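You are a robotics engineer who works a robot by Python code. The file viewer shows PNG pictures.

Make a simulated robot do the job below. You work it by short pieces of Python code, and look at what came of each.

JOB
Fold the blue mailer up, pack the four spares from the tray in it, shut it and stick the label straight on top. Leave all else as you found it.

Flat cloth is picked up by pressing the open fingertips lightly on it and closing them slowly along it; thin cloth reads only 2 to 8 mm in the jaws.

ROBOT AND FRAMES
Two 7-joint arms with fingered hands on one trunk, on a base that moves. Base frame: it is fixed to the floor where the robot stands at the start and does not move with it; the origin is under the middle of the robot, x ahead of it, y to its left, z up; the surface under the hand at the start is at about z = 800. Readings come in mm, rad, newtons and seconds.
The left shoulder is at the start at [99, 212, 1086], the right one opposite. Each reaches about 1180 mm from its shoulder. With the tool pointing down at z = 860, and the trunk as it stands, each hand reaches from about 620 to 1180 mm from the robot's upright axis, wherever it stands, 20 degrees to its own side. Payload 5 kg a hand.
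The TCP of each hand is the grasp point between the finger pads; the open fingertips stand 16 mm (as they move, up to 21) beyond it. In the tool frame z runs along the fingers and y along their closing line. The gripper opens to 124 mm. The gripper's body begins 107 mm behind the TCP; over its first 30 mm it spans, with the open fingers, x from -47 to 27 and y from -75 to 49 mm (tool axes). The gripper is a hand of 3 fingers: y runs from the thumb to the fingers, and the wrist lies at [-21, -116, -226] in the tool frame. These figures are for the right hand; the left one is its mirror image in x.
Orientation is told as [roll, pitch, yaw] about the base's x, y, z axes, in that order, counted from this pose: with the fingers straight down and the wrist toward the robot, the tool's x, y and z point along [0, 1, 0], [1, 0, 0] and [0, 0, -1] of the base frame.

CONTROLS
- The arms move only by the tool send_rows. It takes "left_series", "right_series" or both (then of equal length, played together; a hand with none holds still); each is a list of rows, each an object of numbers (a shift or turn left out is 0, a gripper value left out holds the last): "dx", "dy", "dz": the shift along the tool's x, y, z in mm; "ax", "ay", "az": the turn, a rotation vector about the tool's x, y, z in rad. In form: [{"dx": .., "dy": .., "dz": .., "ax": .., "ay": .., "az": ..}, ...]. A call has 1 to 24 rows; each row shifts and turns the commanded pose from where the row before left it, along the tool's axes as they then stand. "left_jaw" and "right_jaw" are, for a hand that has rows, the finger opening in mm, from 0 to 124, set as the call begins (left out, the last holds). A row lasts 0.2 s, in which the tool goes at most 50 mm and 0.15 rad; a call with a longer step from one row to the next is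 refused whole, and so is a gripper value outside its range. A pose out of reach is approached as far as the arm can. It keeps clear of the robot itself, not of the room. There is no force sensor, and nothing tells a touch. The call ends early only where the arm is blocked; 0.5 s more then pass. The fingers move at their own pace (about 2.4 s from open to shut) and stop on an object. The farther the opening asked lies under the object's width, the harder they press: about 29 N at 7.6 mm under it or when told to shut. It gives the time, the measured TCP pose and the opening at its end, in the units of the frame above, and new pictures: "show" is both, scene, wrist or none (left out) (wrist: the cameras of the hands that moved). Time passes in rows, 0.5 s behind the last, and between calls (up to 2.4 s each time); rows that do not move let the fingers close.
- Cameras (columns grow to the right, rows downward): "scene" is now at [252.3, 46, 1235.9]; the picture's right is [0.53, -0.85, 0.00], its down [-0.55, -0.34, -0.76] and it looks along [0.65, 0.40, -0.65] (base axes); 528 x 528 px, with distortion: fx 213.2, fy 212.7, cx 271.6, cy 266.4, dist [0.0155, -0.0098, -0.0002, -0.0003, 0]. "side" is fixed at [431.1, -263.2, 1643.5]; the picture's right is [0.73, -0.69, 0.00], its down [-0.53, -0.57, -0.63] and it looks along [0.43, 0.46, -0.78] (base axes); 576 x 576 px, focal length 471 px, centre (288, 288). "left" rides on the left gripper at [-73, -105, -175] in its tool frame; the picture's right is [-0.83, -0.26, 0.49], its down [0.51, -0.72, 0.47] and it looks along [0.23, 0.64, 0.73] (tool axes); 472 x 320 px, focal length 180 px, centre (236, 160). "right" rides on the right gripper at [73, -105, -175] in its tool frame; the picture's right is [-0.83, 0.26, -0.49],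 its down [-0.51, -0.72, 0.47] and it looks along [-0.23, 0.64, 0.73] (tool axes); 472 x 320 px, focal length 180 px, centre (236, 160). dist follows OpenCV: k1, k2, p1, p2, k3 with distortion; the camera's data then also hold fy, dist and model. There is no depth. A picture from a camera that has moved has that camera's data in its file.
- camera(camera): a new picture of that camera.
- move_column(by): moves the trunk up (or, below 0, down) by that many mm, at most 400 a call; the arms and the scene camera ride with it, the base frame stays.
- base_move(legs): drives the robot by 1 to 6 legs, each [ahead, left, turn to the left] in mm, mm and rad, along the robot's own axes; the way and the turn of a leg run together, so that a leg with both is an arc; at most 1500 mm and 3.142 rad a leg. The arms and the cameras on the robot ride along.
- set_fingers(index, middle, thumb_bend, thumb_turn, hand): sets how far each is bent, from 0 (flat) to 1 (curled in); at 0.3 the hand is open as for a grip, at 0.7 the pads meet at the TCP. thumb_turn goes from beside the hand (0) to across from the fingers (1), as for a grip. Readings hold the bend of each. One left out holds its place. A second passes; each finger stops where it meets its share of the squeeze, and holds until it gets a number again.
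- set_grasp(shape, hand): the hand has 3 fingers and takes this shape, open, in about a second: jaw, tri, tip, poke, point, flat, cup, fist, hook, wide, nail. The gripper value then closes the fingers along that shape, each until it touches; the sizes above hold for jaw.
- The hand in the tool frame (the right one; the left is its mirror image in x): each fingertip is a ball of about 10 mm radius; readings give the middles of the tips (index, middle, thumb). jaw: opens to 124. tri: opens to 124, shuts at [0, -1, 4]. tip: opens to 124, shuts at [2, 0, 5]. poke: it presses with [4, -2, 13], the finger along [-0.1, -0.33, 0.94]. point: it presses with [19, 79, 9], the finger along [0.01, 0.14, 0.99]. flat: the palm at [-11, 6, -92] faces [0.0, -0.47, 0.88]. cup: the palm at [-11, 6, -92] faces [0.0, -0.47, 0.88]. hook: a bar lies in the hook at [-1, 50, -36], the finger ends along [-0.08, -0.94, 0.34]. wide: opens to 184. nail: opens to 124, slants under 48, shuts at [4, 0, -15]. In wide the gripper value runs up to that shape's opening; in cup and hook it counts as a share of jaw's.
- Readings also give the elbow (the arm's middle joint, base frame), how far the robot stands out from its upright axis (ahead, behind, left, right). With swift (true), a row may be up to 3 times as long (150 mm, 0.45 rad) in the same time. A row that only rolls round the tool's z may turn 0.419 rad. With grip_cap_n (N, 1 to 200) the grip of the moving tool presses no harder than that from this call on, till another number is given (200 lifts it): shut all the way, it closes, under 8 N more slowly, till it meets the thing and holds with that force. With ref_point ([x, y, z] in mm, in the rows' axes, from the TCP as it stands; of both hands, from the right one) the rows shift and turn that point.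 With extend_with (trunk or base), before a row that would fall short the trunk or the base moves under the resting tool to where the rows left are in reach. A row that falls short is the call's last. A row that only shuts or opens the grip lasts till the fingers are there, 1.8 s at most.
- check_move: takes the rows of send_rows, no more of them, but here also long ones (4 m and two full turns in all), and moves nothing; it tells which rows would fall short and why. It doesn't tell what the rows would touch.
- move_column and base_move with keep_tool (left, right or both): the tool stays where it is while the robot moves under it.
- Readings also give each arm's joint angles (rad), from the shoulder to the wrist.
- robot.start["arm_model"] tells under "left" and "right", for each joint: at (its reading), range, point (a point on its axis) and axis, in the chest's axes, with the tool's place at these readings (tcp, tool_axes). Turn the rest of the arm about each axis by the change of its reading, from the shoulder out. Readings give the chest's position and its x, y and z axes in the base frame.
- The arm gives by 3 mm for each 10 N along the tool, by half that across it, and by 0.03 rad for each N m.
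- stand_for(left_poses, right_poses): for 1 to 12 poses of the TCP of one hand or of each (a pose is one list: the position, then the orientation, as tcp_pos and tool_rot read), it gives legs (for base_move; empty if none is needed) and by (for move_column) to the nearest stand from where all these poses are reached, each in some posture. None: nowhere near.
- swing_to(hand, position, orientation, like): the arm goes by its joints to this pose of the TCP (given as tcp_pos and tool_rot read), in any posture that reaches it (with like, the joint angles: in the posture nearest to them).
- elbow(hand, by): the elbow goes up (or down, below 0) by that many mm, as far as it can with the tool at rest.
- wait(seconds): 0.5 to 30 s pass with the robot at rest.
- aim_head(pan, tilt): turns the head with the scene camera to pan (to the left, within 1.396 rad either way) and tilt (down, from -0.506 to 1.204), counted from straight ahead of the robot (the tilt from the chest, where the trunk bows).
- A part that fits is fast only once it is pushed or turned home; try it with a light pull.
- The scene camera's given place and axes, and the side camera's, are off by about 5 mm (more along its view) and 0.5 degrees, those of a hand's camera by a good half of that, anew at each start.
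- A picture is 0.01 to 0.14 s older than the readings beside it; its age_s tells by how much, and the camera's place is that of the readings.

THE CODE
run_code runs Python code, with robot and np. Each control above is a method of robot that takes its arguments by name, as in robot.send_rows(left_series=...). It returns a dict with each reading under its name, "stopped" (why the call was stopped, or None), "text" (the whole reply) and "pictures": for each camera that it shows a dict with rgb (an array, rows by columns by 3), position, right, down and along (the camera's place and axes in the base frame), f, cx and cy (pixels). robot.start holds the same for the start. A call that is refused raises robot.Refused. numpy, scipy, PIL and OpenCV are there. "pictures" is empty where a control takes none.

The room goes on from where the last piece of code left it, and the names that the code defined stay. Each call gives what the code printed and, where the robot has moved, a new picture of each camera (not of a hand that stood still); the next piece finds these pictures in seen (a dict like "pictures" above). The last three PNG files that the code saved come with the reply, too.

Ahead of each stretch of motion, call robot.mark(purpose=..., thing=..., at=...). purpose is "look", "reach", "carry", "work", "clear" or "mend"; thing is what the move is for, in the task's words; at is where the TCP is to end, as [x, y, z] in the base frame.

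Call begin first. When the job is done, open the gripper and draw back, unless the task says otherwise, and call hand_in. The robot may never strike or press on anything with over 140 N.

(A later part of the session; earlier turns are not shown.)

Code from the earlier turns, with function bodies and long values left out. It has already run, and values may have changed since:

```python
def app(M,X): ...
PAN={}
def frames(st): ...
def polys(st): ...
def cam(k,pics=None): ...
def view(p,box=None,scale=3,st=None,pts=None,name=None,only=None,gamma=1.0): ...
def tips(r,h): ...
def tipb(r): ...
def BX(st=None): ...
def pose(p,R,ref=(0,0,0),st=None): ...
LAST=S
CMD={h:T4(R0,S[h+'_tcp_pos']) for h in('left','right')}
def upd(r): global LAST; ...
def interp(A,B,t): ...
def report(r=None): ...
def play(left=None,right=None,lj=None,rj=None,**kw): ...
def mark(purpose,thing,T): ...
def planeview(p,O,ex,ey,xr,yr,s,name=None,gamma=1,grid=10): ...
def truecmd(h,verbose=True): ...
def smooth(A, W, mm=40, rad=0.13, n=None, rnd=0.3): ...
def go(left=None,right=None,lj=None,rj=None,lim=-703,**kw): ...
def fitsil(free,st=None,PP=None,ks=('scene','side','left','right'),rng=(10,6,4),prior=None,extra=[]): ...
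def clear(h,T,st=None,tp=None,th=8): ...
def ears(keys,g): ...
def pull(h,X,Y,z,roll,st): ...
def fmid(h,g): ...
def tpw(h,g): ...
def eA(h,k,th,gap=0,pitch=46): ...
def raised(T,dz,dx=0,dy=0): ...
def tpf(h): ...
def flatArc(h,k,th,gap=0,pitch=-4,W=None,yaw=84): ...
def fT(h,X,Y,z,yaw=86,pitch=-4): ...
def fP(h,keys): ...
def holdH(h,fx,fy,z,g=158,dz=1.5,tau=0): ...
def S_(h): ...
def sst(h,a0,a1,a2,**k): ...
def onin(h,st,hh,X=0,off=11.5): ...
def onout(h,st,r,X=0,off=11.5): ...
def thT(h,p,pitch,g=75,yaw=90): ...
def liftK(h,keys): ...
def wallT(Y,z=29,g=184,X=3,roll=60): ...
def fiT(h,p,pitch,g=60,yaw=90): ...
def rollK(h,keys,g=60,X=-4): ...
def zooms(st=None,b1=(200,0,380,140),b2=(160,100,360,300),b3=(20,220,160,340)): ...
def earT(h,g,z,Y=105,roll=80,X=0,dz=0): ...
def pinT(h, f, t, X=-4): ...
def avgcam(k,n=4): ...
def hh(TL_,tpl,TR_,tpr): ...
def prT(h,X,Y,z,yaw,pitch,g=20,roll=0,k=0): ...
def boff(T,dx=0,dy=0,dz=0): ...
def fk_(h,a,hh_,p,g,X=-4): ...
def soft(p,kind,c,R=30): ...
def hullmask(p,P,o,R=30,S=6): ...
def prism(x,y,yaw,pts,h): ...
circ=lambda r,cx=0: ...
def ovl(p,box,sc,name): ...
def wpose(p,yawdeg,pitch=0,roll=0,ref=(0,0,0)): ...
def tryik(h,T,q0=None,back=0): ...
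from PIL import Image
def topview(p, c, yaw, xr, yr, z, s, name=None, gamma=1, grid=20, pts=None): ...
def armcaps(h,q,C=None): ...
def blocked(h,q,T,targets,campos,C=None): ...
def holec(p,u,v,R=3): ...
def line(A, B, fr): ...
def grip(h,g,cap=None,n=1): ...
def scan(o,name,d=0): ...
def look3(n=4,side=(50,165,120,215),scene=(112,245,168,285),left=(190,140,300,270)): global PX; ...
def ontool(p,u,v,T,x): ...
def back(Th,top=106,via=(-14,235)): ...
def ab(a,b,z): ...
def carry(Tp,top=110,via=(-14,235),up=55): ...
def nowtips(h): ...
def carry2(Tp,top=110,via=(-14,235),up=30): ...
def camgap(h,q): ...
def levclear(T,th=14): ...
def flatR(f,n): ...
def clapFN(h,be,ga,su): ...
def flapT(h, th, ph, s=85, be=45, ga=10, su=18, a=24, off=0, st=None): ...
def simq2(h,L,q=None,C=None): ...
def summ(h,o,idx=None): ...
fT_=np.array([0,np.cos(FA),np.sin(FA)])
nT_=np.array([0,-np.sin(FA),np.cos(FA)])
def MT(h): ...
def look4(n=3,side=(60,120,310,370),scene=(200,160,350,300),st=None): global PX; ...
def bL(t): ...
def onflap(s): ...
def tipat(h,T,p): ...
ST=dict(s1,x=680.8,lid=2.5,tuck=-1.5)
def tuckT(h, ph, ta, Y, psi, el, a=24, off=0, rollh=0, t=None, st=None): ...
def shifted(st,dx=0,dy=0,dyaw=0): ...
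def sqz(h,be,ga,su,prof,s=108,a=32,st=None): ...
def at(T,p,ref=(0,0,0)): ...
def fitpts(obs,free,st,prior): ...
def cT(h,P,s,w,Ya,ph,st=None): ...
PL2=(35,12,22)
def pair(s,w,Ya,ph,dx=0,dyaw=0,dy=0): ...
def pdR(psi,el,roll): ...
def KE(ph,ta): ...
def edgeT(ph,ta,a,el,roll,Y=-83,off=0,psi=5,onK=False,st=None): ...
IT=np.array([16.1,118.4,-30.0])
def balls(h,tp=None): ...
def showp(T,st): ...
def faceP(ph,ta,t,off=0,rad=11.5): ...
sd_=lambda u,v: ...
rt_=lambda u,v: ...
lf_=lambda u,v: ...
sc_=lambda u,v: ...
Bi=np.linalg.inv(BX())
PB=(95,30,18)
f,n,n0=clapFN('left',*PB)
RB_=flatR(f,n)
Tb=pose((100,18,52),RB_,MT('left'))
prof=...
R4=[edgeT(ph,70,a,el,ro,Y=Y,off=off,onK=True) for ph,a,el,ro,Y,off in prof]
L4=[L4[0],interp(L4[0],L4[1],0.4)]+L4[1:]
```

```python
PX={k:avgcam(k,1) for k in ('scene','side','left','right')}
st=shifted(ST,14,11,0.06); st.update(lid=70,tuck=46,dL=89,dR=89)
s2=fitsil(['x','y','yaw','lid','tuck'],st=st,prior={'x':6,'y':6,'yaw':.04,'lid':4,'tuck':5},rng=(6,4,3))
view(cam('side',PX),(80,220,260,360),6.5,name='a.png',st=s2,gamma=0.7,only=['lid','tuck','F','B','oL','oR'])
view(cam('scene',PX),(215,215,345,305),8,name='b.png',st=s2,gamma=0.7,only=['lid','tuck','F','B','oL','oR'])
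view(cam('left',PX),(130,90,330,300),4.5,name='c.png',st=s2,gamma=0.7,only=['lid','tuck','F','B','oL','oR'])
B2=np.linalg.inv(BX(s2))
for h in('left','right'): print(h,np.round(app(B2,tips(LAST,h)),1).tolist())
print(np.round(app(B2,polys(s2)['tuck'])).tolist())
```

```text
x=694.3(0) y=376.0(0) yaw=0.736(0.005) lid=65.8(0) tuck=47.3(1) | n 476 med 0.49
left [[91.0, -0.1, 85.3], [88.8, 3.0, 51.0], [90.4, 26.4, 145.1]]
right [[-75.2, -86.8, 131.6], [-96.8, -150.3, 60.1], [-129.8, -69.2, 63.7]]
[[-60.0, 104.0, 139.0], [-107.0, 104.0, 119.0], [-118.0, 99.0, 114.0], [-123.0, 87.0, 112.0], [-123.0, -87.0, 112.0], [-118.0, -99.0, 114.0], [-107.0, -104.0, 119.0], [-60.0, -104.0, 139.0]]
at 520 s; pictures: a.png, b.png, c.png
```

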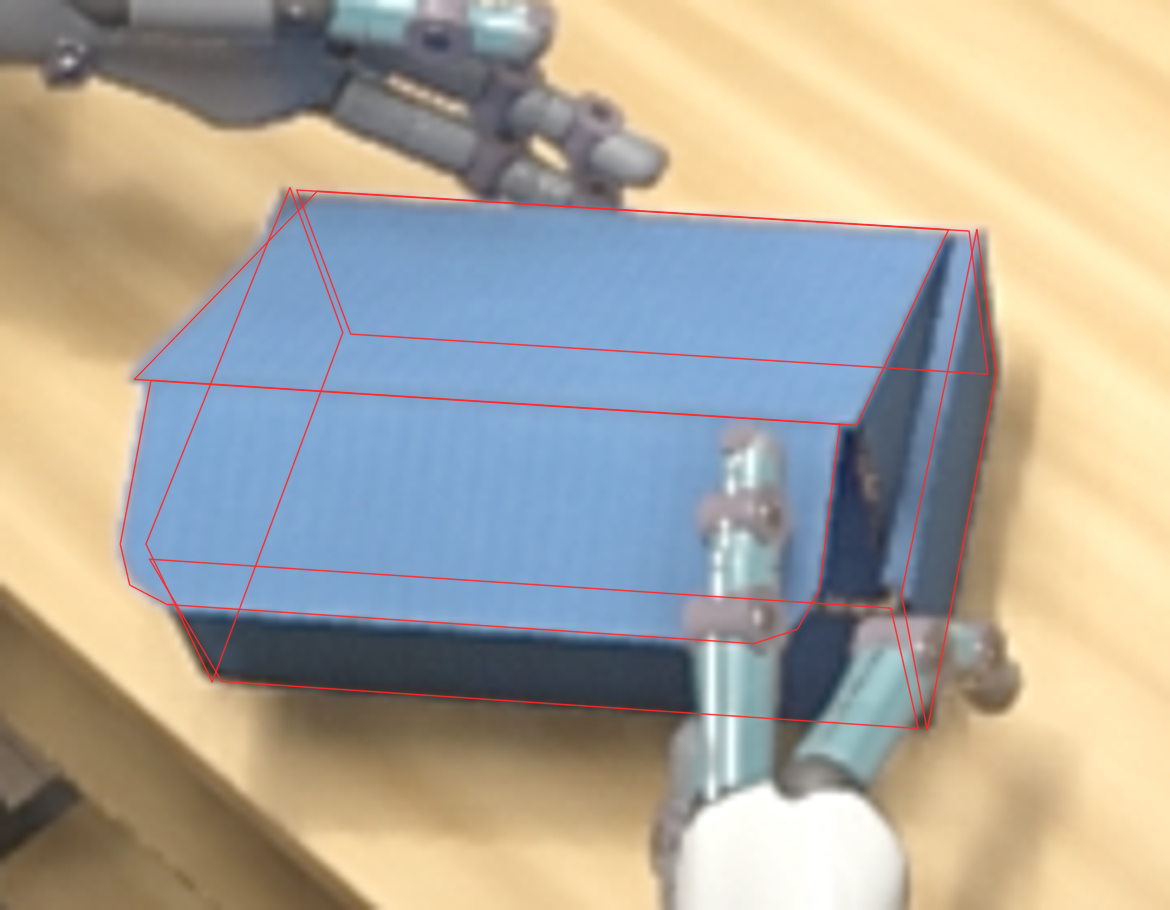

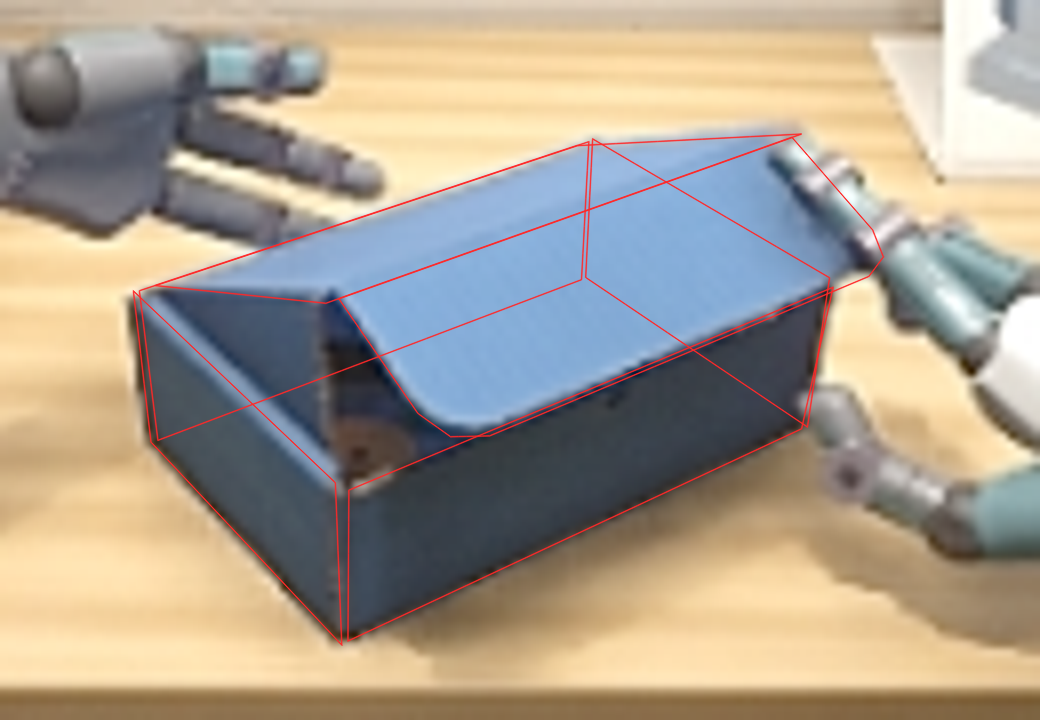

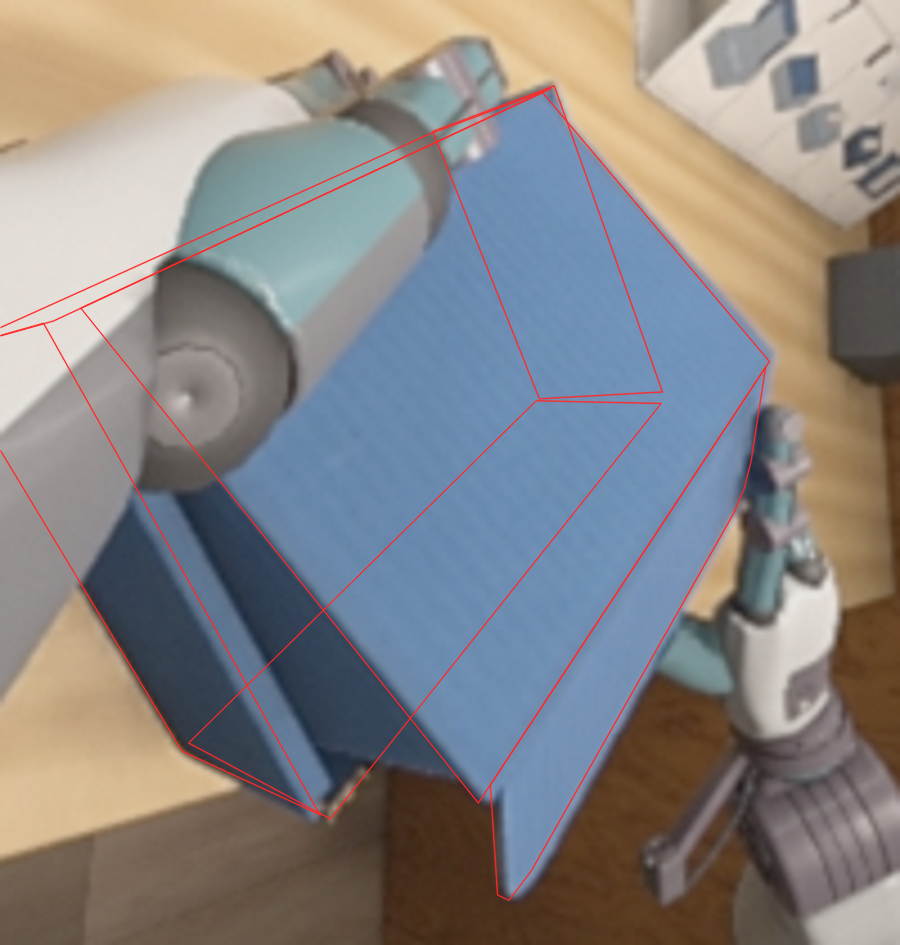

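```python
ST.update(s2); Bi=np.linalg.inv(BX())
c=CMD['right']; print('cmd idx',np.round(app(Bi,app(c,IT))))
Rend=pdR(0,0,-12)
up=[(60,8,0),(53,7,0),(46,5.5,0),(40,4,1),(35,2.5,5),(31,1,12)]
R5=[]
for i,(ph,el,off) in enumerate(up):
    p=faceP(ph,50,17,off-2); R5.append(pose((p[0],-87,p[1]),pdR(0,el,-20),IT))
Tch=pose((-112,-32,246),pdR(0,-2,0),IT)
R5+=smooth(R5[-1],[raised(R5[-1],14,-25,6),Tch],mm=34,rad=0.12,rnd=0.45)
for T,ph in zip(R5,[u[0] for u in up]+[33]*9): showp(T,dict(ST,lid=max(ph,33),tuck=50))
print(clear('right',Tch,st=dict(ST,lid=40,tuck=49),tp='flat',th=40),summ('right',simq2('right',R5)))
mark('reach','tuck flap of the blue mailer',Tch)
go(None,R5)
report()
look4(n=1,st=dict(ST,lid=36,tuck=49),side=(70,200,270,380),scene=(200,170,360,310))
```

```text
cmd idx [-76. -88. 130.]
60 50 idx [-73. -87. 155.] mid [ -94. -149.   84.] s,w [151.  79.] lid:idx+8 tuck:idx-2
53 50 idx [-62. -87. 173.] mid [ -85. -149.  102.] s,w [144.  77.] lid:idx+8 tuck:idx-2
46 50 idx [-49. -87. 189.] mid [ -74. -149.  119.] s,w [137.  75.] lid:idx+8 tuck:idx-5
40 50 idx [-37. -87. 202.] mid [ -63. -149.  133.] s,w [133.  71.] lid:idx+9 tuck:idx-8
35 50 idx [-25. -87. 216.] mid [ -53. -149.  147.] s,w [132.  66.] lid:idx+11 tuck:idx-7
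33 50 idx [-14. -87. 229.] mid [ -44. -149.  162.] s,w [137.  55.] tuck:idx+2,mid+11
33 50 idx [-38. -80. 241.] mid [ -68. -140.  173.] s,w [159.  70.] 
33 50 idx [-58. -68. 245.] mid [ -89. -123.  172.] s,w [170.  87.] 
33 50 idx [-76. -56. 246.] mid [-108. -105.  170.] s,w [178. 105.] 
33 50 idx [-94. -44. 247.] mid [-127.  -86.  167.] s,w [186. 122.] 
33 50 idx [-112.  -32.  246.] mid [-146.  -67.  163.] s,w [193. 140.] 
 e0.000 m0.32 elbY-618 elbZ52..147 cam110 [1.43, 1.14, -0.79, 2.2, 0.68, -0.49, 0.67]
right elbow y min/end -619 -619
right elbow now [-446. -618.  147.]
left tcp [ -5.2  62.3 130.5] err [-0.   2.2 -0.6] [ 0.003 -0.004 -0.002] gap 119.2 q [1.54, 0.61, -0.66, 1.57, 1.68, -1.13, 1.22]
    tips(box) [[90.7, 0.2, 84.9], [82.5, 2.8, 51.2], [90.4, 26.6, 144.7]] tool [[-15.5, 117.7, -32.3], [15.4, 129.7, -21.6], [-50.7, 68.8, -57.6]] [0.01, 0.0, 0.7, 0.0]
right tcp [-178.   -47.9  145.8] err [0.2 0.2 2.5] [-0.004  0.001 -0.005] gap 75.2 q [1.44, 1.14, -0.8, 2.2, 0.67, -0.49, 0.68]
    tips(box) [[-112.5, -31.5, 248.3], [-146.9, -67.2, 165.3], [-179.8, 5.1, 202.4]] tool [[16.3, 117.7, -30.6], [-19.2, 36.1, 7.0], [52.7, 37.1, -43.0]] [0.01, 0.52, 0.98, 0.31]
at 523 s; pictures: scene, right, side, a.png, b.png, c.png
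```

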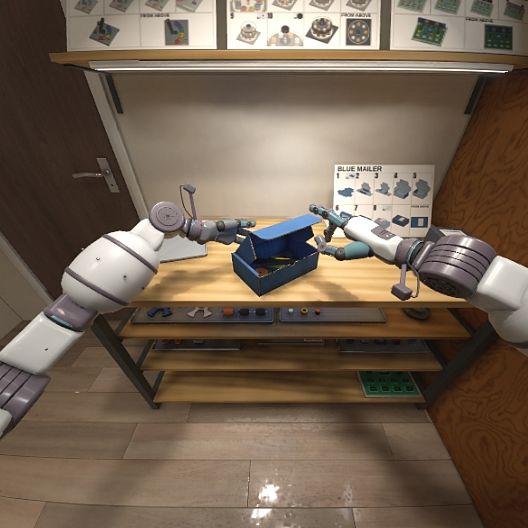

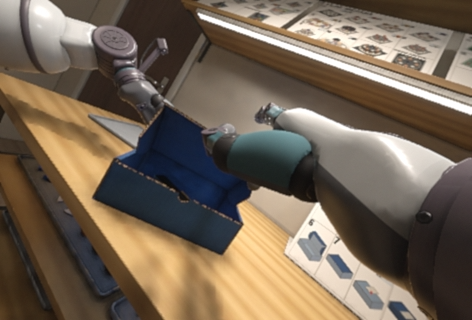

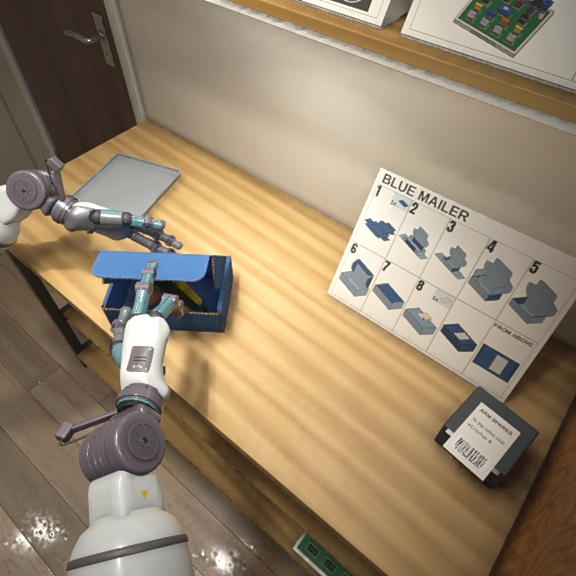

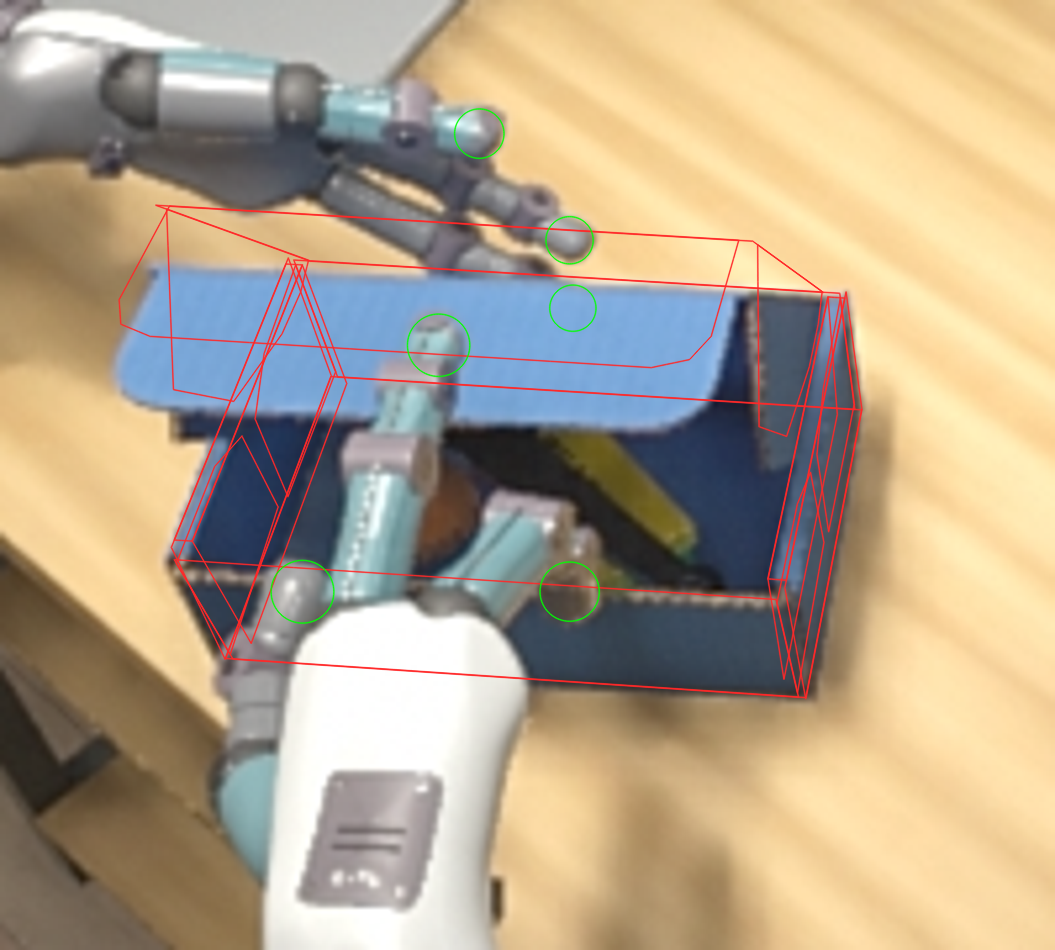

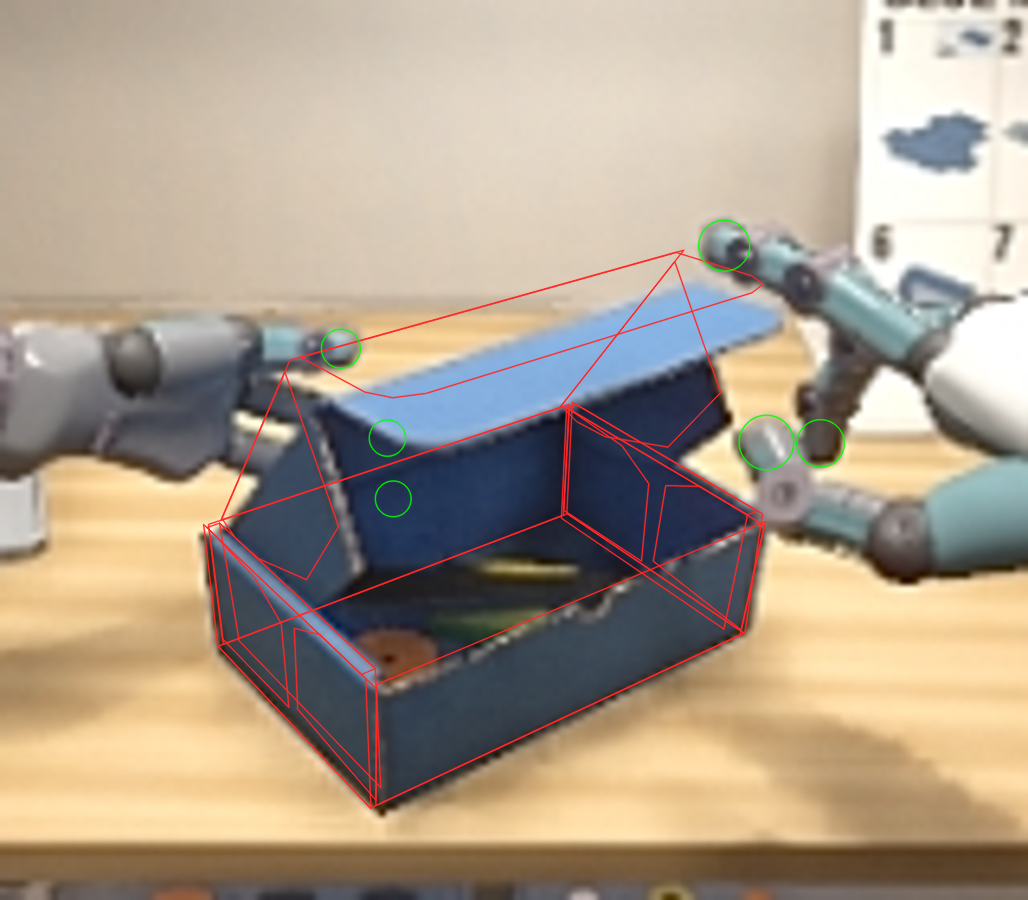

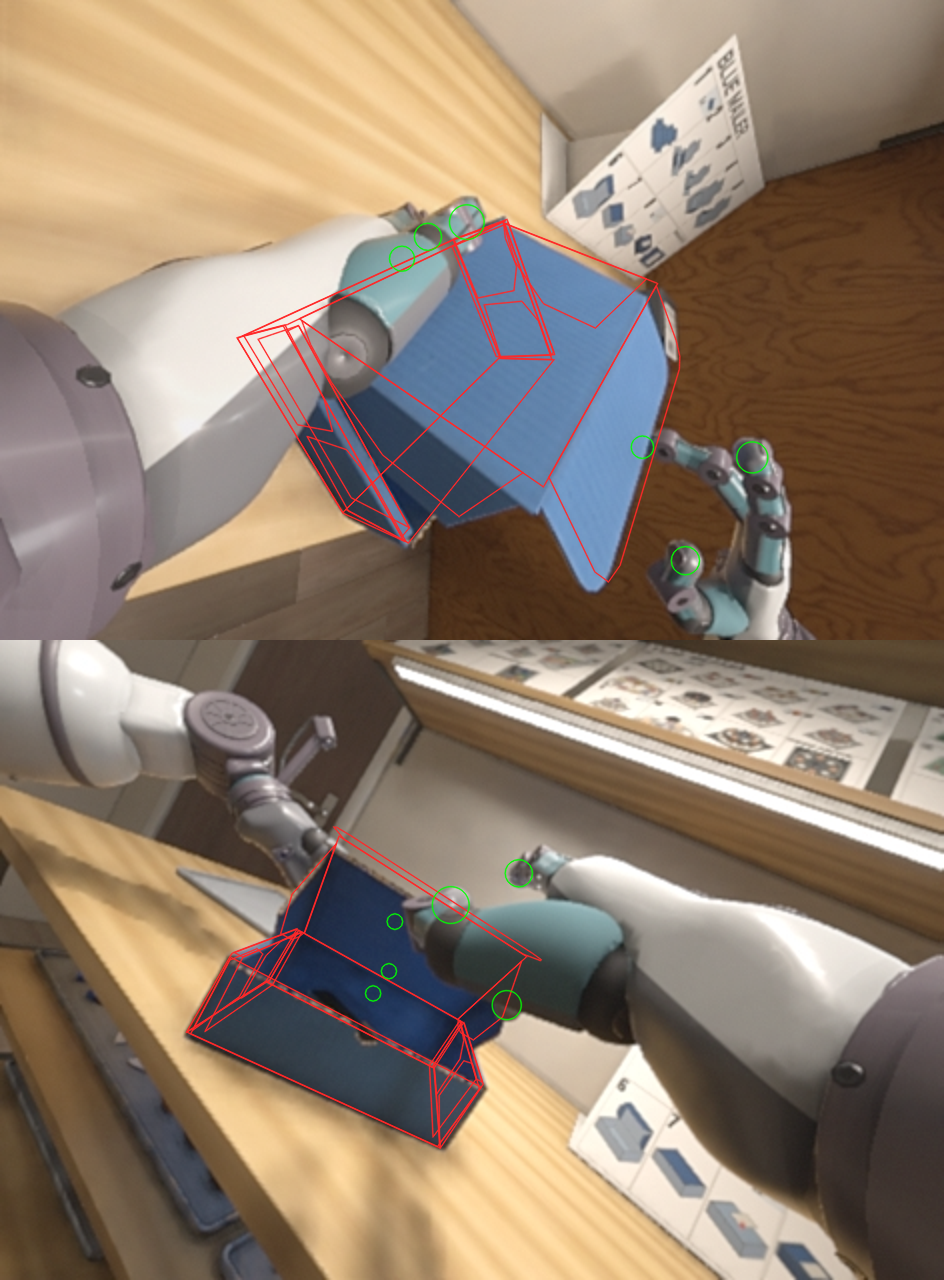

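```python
upd(robot.set_grasp(shape='flat',hand='right'))
PX={k:avgcam(k,3) for k in ('scene','side','left','right')}
report()
st=shifted(ST,-4); st.update(lid=44,tuck=47,dL=88,dR=88)
s2=fitsil(['x','y','yaw','lid','tuck'],st=st,prior={'x':4,'y':4,'yaw':.03,'lid':4,'tuck':5},rng=(5,4,3))
on=['lid','tuck','F','B','oL','oR','dL','dR']
view(cam('side',PX),(80,220,260,360),6.5,name='a.png',st=s2,gamma=0.7,only=on,pts=tipb(LAST))
view(cam('scene',PX),(215,200,345,305),8,name='b.png',st=s2,gamma=0.7,only=on,pts=tipb(LAST))
a=view(cam('left',PX),(140,100,350,310),3.5,st=s2,gamma=0.7,only=on); b=view(cam('right',PX),(80,70,290,280),3.5,st=s2,gamma=0.6,only=on); Image.fromarray(np.hstack([a,b])).save('c.png')
B2=np.linalg.inv(BX(s2))
for h in('left','right'): print(h,np.round(app(B2,tips(LAST,h)),1).tolist())
print(np.round(app(B2,polys(s2)['tuck'])).tolist())
```

```text
left tcp [ -5.6  62.1 130.5] err [-0.3  2.  -0.6] [ 0.002 -0.003 -0.003] gap 119.2 q [1.54, 0.61, -0.66, 1.57, 1.68, -1.13, 1.22]
    tips(box) [[90.2, -0.2, 84.9], [85.8, 2.2, 50.6], [90.1, 26.3, 144.6]] tool [[-15.5, 117.7, -32.3], [14.9, 132.3, -24.4], [-50.7, 68.8, -57.6]] [0.01, 0.0, 0.7, 0.0]
right tcp [-177.7  -48.1  145.5] err [0.4 0.  2.2] [-0.004  0.001 -0.005] gap 119.1 q [1.44, 1.14, -0.8, 2.2, 0.68, -0.49, 0.67]
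    tips(box) [[-112.3, -31.6, 248.0], [-97.7, -63.0, 253.2], [-166.3, 3.0, 234.2]] tool [[16.3, 117.7, -30.6], [-15.0, 132.0, -24.3], [50.7, 68.7, -57.5]] [0.01, 0.0, 0.7, 0.04]
x=690.8(0) y=372.2(0) yaw=0.772(0.003) lid=43.1(0) tuck=41.7(1) | n 545 med 0.46
left [[95.3, -3.1, 84.9], [91.0, -0.6, 50.6], [96.1, 23.4, 144.6]]
right [[-108.2, -27.2, 248.0], [-94.7, -59.1, 253.2], [-161.0, 9.3, 234.2]]
[[-26.0, 104.0, 187.0], [-77.0, 104.0, 192.0], [-89.0, 99.0, 193.0], [-94.0, 87.0, 193.0], [-94.0, -87.0, 193.0], [-89.0, -99.0, 193.0], [-77.0, -104.0, 192.0], [-26.0, -104.0, 187.0]]
at 524 s; pictures: scene, right, side, a.png, b.png, c.png
```

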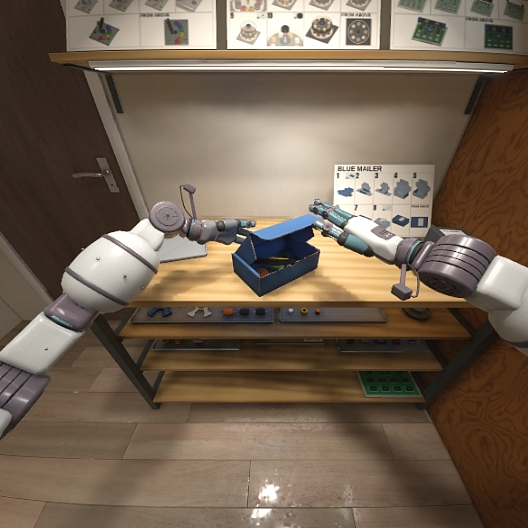

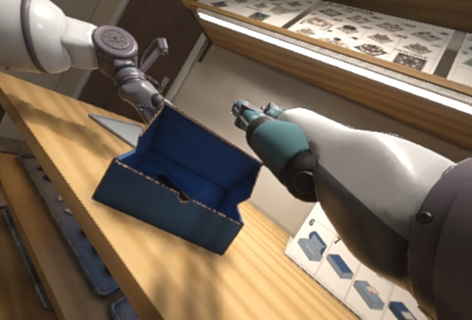

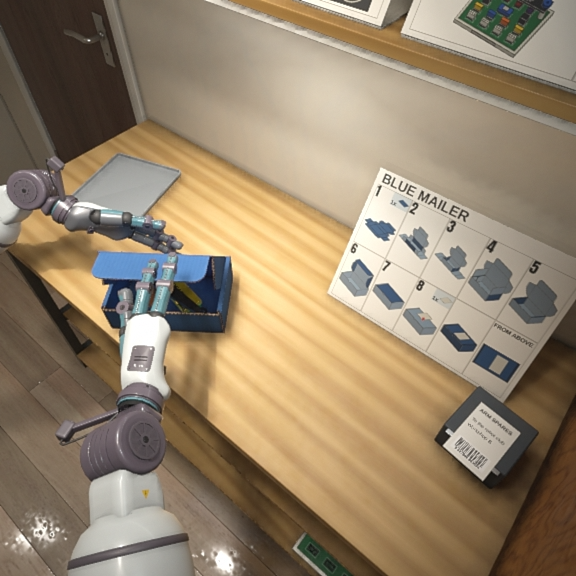

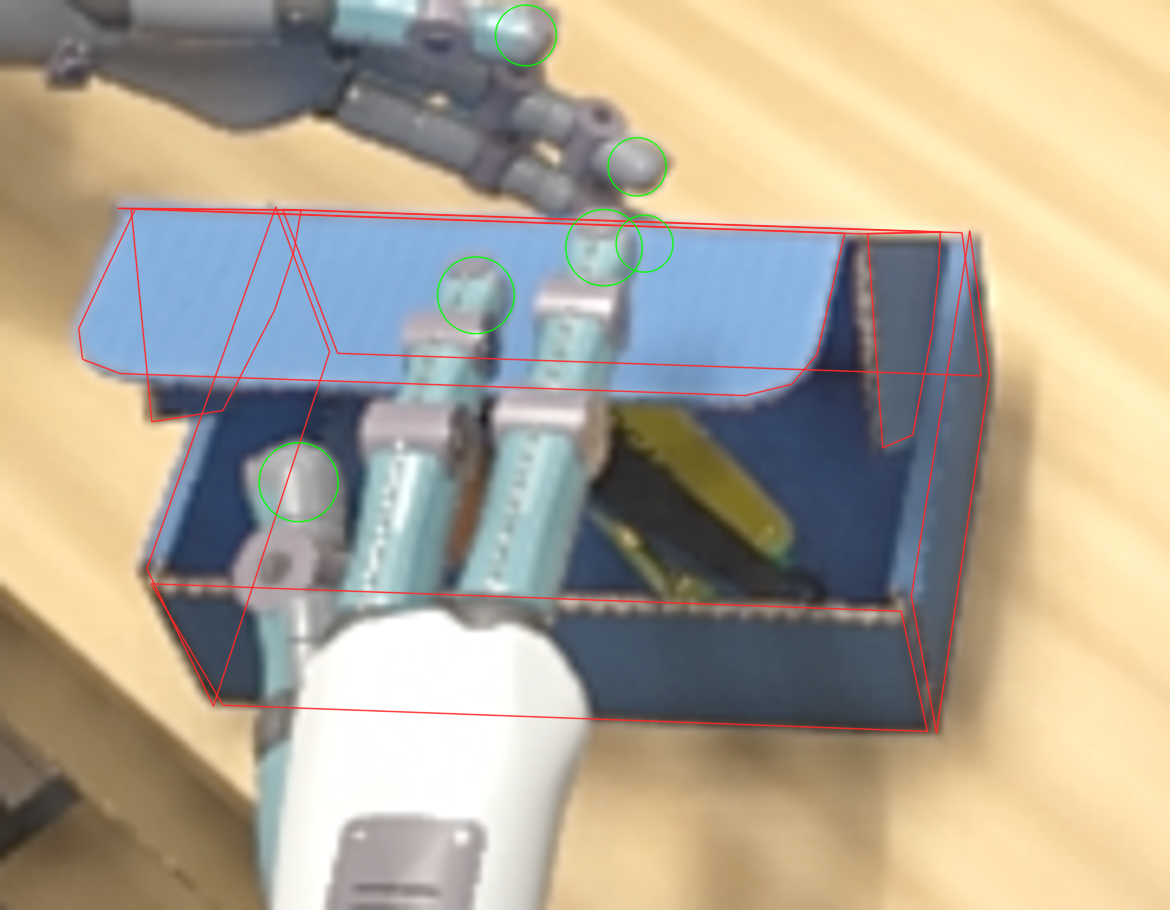

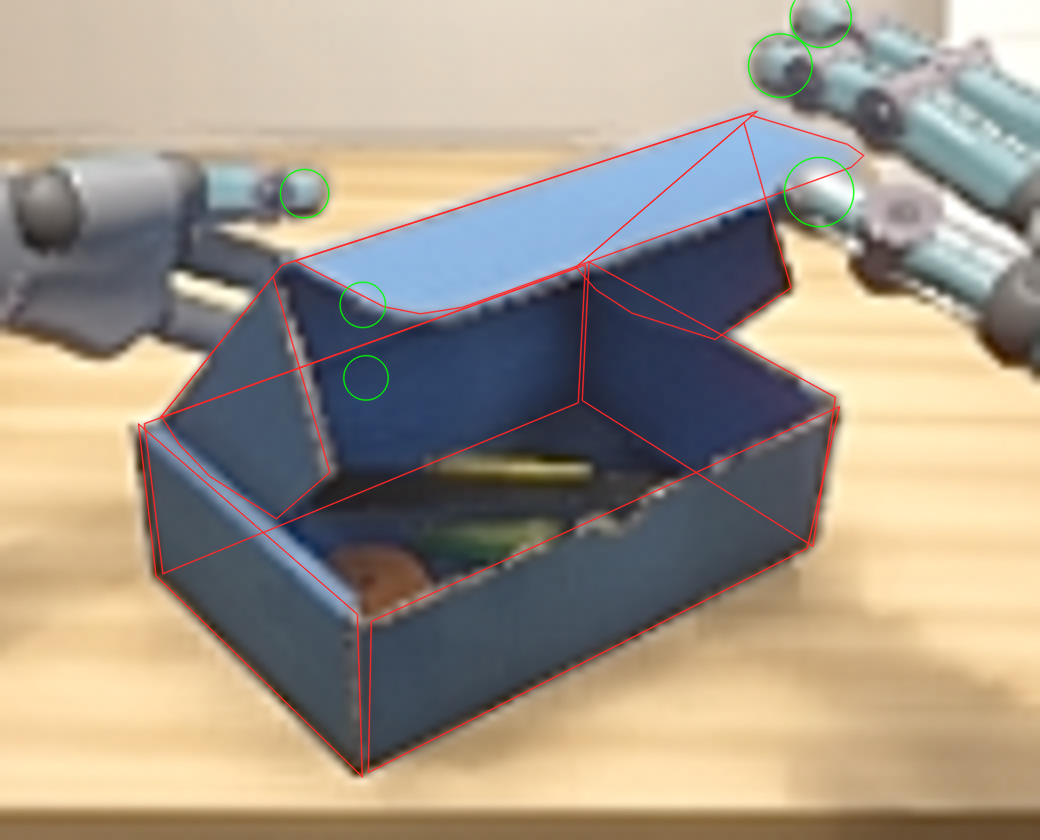

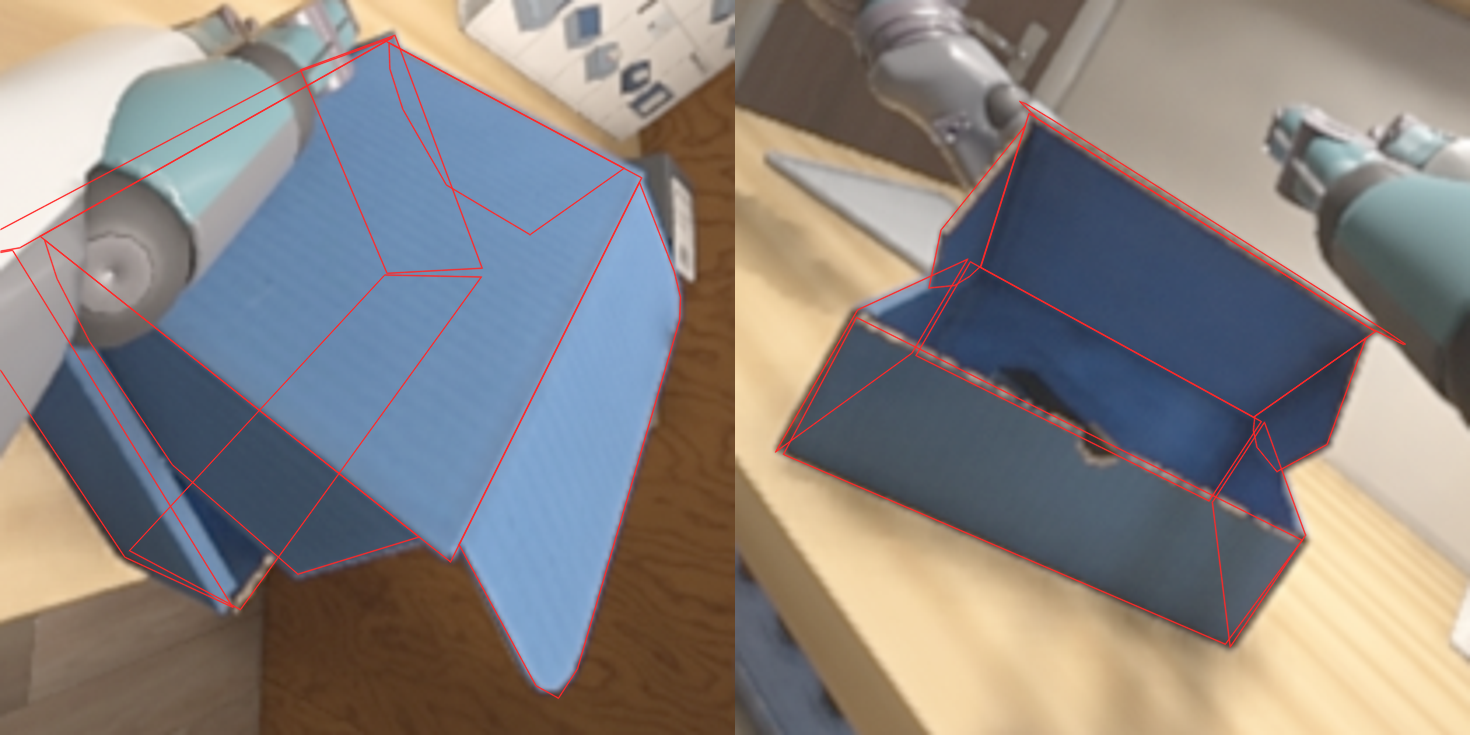

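```python
ST.update(s2); Bi=np.linalg.inv(BX())
print(ST)
import inspect
```

```text
{'x': 690.8276840184827, 'y': 372.20125084142654, 'yaw': 0.7718475515398441, 'z': 802, 'F': 85.89774319996049, 'B': 90, 'eBR': 90, 'pitch': 0, 'roll': 0, 'lid': 43.1241843965022, 'tuck': 41.74213317429521, 'eBL': 90, 'eFR': 90, 'eFL': 90, 'dR': 88, 'dL': 88, 'oL': 90.5, 'oR': 90.3, 'sL': 89, 'iL': 89, 'sR': 89, 'iR': 89}
at 524 s; pictures: none, as the robot has not moved
```

```python
look4()
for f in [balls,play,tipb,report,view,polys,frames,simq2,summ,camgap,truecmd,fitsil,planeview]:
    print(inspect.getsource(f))
print(PAN.keys(), fT_, nT_)
print(np.round(app(Bi,CMD['right'][:3,3])), np.round(Bi[:3,:3]@CMD['right'][:3,:3],2))
```

```text
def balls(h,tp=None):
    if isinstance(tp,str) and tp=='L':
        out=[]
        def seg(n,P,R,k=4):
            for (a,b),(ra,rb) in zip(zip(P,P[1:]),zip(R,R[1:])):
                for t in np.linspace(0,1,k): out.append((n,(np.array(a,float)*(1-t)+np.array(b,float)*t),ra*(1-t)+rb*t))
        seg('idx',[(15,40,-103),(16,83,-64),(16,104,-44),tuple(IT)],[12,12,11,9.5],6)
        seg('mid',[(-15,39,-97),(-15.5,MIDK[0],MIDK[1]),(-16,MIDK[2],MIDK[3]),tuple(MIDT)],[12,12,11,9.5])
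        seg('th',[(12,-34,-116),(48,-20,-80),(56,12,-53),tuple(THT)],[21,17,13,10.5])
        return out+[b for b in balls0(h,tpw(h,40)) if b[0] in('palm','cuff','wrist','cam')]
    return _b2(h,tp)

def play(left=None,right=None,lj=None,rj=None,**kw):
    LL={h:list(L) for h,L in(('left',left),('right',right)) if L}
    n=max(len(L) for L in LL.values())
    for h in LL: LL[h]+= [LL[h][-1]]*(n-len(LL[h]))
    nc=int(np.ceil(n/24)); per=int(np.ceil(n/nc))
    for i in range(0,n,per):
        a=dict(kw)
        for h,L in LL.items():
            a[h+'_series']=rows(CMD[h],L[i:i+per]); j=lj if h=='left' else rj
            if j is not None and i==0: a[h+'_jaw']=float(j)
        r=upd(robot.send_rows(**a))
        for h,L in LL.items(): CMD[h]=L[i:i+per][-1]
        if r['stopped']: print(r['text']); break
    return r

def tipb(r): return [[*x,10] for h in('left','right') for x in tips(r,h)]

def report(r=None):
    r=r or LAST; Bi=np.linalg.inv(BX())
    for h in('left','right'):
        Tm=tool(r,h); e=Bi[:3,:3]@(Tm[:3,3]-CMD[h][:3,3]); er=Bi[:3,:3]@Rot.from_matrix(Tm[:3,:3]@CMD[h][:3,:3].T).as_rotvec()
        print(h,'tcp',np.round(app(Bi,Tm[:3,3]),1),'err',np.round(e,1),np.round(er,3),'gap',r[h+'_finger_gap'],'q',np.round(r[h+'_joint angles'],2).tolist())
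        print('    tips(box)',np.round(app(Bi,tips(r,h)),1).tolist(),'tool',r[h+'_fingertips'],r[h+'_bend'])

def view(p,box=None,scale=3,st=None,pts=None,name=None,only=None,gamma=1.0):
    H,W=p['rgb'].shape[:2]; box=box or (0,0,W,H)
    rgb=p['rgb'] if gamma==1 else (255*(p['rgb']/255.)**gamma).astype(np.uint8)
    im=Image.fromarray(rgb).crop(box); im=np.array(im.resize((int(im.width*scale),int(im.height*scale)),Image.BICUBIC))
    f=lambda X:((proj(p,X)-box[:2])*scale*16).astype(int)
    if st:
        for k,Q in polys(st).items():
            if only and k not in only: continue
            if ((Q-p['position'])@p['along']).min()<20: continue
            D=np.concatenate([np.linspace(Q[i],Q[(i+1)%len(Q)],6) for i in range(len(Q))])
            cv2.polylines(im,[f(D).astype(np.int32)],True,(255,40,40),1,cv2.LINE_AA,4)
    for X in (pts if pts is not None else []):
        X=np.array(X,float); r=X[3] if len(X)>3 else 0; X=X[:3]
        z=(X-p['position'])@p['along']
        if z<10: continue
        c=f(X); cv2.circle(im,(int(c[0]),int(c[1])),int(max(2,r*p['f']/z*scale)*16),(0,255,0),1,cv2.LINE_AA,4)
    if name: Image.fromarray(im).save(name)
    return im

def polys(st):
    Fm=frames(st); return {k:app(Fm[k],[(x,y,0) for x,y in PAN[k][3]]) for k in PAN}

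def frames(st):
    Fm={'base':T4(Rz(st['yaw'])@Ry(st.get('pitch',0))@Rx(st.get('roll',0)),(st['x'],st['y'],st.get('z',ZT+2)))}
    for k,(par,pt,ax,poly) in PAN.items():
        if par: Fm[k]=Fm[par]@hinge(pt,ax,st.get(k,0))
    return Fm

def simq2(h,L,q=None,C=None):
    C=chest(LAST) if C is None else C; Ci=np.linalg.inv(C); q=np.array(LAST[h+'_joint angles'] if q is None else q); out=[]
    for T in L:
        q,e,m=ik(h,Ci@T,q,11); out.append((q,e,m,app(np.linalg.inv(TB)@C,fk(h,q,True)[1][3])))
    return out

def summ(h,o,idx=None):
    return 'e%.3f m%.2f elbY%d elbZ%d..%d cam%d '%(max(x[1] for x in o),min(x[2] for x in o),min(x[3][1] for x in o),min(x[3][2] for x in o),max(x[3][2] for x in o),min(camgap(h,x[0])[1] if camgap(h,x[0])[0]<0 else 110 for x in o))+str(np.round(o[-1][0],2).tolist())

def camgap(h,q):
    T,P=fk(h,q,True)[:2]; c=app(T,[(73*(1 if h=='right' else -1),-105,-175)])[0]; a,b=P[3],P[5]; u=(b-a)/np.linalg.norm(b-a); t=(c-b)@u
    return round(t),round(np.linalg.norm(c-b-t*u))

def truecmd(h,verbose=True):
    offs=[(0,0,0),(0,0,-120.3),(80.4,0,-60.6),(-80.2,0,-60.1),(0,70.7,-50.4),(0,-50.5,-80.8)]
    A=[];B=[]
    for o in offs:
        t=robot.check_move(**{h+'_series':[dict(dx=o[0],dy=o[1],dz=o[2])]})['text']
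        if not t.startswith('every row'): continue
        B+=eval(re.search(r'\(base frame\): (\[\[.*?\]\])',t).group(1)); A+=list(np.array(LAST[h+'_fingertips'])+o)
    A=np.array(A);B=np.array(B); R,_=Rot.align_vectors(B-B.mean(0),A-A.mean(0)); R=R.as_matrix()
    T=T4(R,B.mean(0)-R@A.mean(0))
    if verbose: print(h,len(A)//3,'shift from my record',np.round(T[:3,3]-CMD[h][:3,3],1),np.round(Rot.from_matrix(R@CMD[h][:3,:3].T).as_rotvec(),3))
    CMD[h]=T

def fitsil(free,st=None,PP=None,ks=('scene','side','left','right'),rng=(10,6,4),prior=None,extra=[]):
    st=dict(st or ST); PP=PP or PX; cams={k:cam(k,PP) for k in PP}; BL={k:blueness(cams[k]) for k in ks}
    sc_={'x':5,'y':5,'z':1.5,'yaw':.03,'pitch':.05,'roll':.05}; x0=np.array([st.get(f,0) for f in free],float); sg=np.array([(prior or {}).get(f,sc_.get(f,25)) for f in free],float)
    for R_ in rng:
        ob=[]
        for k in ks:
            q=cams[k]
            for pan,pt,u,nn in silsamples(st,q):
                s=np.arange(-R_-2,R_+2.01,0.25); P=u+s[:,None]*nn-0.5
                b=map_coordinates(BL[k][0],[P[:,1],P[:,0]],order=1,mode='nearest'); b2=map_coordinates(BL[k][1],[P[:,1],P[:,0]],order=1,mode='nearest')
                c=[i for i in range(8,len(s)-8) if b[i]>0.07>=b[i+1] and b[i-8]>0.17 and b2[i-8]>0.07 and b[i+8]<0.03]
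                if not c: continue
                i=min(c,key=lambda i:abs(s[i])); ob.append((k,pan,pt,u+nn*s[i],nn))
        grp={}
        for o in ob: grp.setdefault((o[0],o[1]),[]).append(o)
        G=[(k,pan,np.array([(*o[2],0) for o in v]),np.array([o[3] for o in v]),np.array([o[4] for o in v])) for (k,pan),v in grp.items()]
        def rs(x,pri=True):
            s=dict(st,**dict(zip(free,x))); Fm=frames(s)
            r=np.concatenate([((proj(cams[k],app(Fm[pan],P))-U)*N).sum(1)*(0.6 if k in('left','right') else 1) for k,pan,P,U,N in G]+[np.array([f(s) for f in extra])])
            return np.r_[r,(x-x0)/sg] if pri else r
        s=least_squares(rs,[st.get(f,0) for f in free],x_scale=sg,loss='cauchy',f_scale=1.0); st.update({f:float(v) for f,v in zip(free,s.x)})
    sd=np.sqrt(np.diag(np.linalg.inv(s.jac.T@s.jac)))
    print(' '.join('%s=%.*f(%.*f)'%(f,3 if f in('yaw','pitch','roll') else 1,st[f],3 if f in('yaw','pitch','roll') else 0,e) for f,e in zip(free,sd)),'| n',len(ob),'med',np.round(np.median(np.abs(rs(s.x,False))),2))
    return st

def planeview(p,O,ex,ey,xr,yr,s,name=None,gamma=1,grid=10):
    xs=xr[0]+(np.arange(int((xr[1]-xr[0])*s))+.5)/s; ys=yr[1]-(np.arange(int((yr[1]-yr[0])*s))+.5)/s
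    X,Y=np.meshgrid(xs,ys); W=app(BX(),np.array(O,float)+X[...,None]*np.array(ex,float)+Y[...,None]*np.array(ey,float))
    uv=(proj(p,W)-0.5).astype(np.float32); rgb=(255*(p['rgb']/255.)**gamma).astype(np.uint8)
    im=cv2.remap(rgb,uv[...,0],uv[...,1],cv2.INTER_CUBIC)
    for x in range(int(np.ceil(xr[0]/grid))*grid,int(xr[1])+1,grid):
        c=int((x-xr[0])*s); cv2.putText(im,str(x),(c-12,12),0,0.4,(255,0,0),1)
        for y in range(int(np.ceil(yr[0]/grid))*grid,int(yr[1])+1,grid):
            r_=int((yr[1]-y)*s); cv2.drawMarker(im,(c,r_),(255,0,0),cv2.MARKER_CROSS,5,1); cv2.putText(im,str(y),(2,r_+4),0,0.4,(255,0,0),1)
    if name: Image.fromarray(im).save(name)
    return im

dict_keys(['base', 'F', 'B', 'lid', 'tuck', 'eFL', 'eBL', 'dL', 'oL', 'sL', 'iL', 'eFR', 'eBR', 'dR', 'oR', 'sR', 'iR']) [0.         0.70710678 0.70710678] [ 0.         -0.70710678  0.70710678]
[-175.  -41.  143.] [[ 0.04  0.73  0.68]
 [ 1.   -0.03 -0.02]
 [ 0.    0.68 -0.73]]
at 524 s; pictures: a.png, b.png, c.png
```

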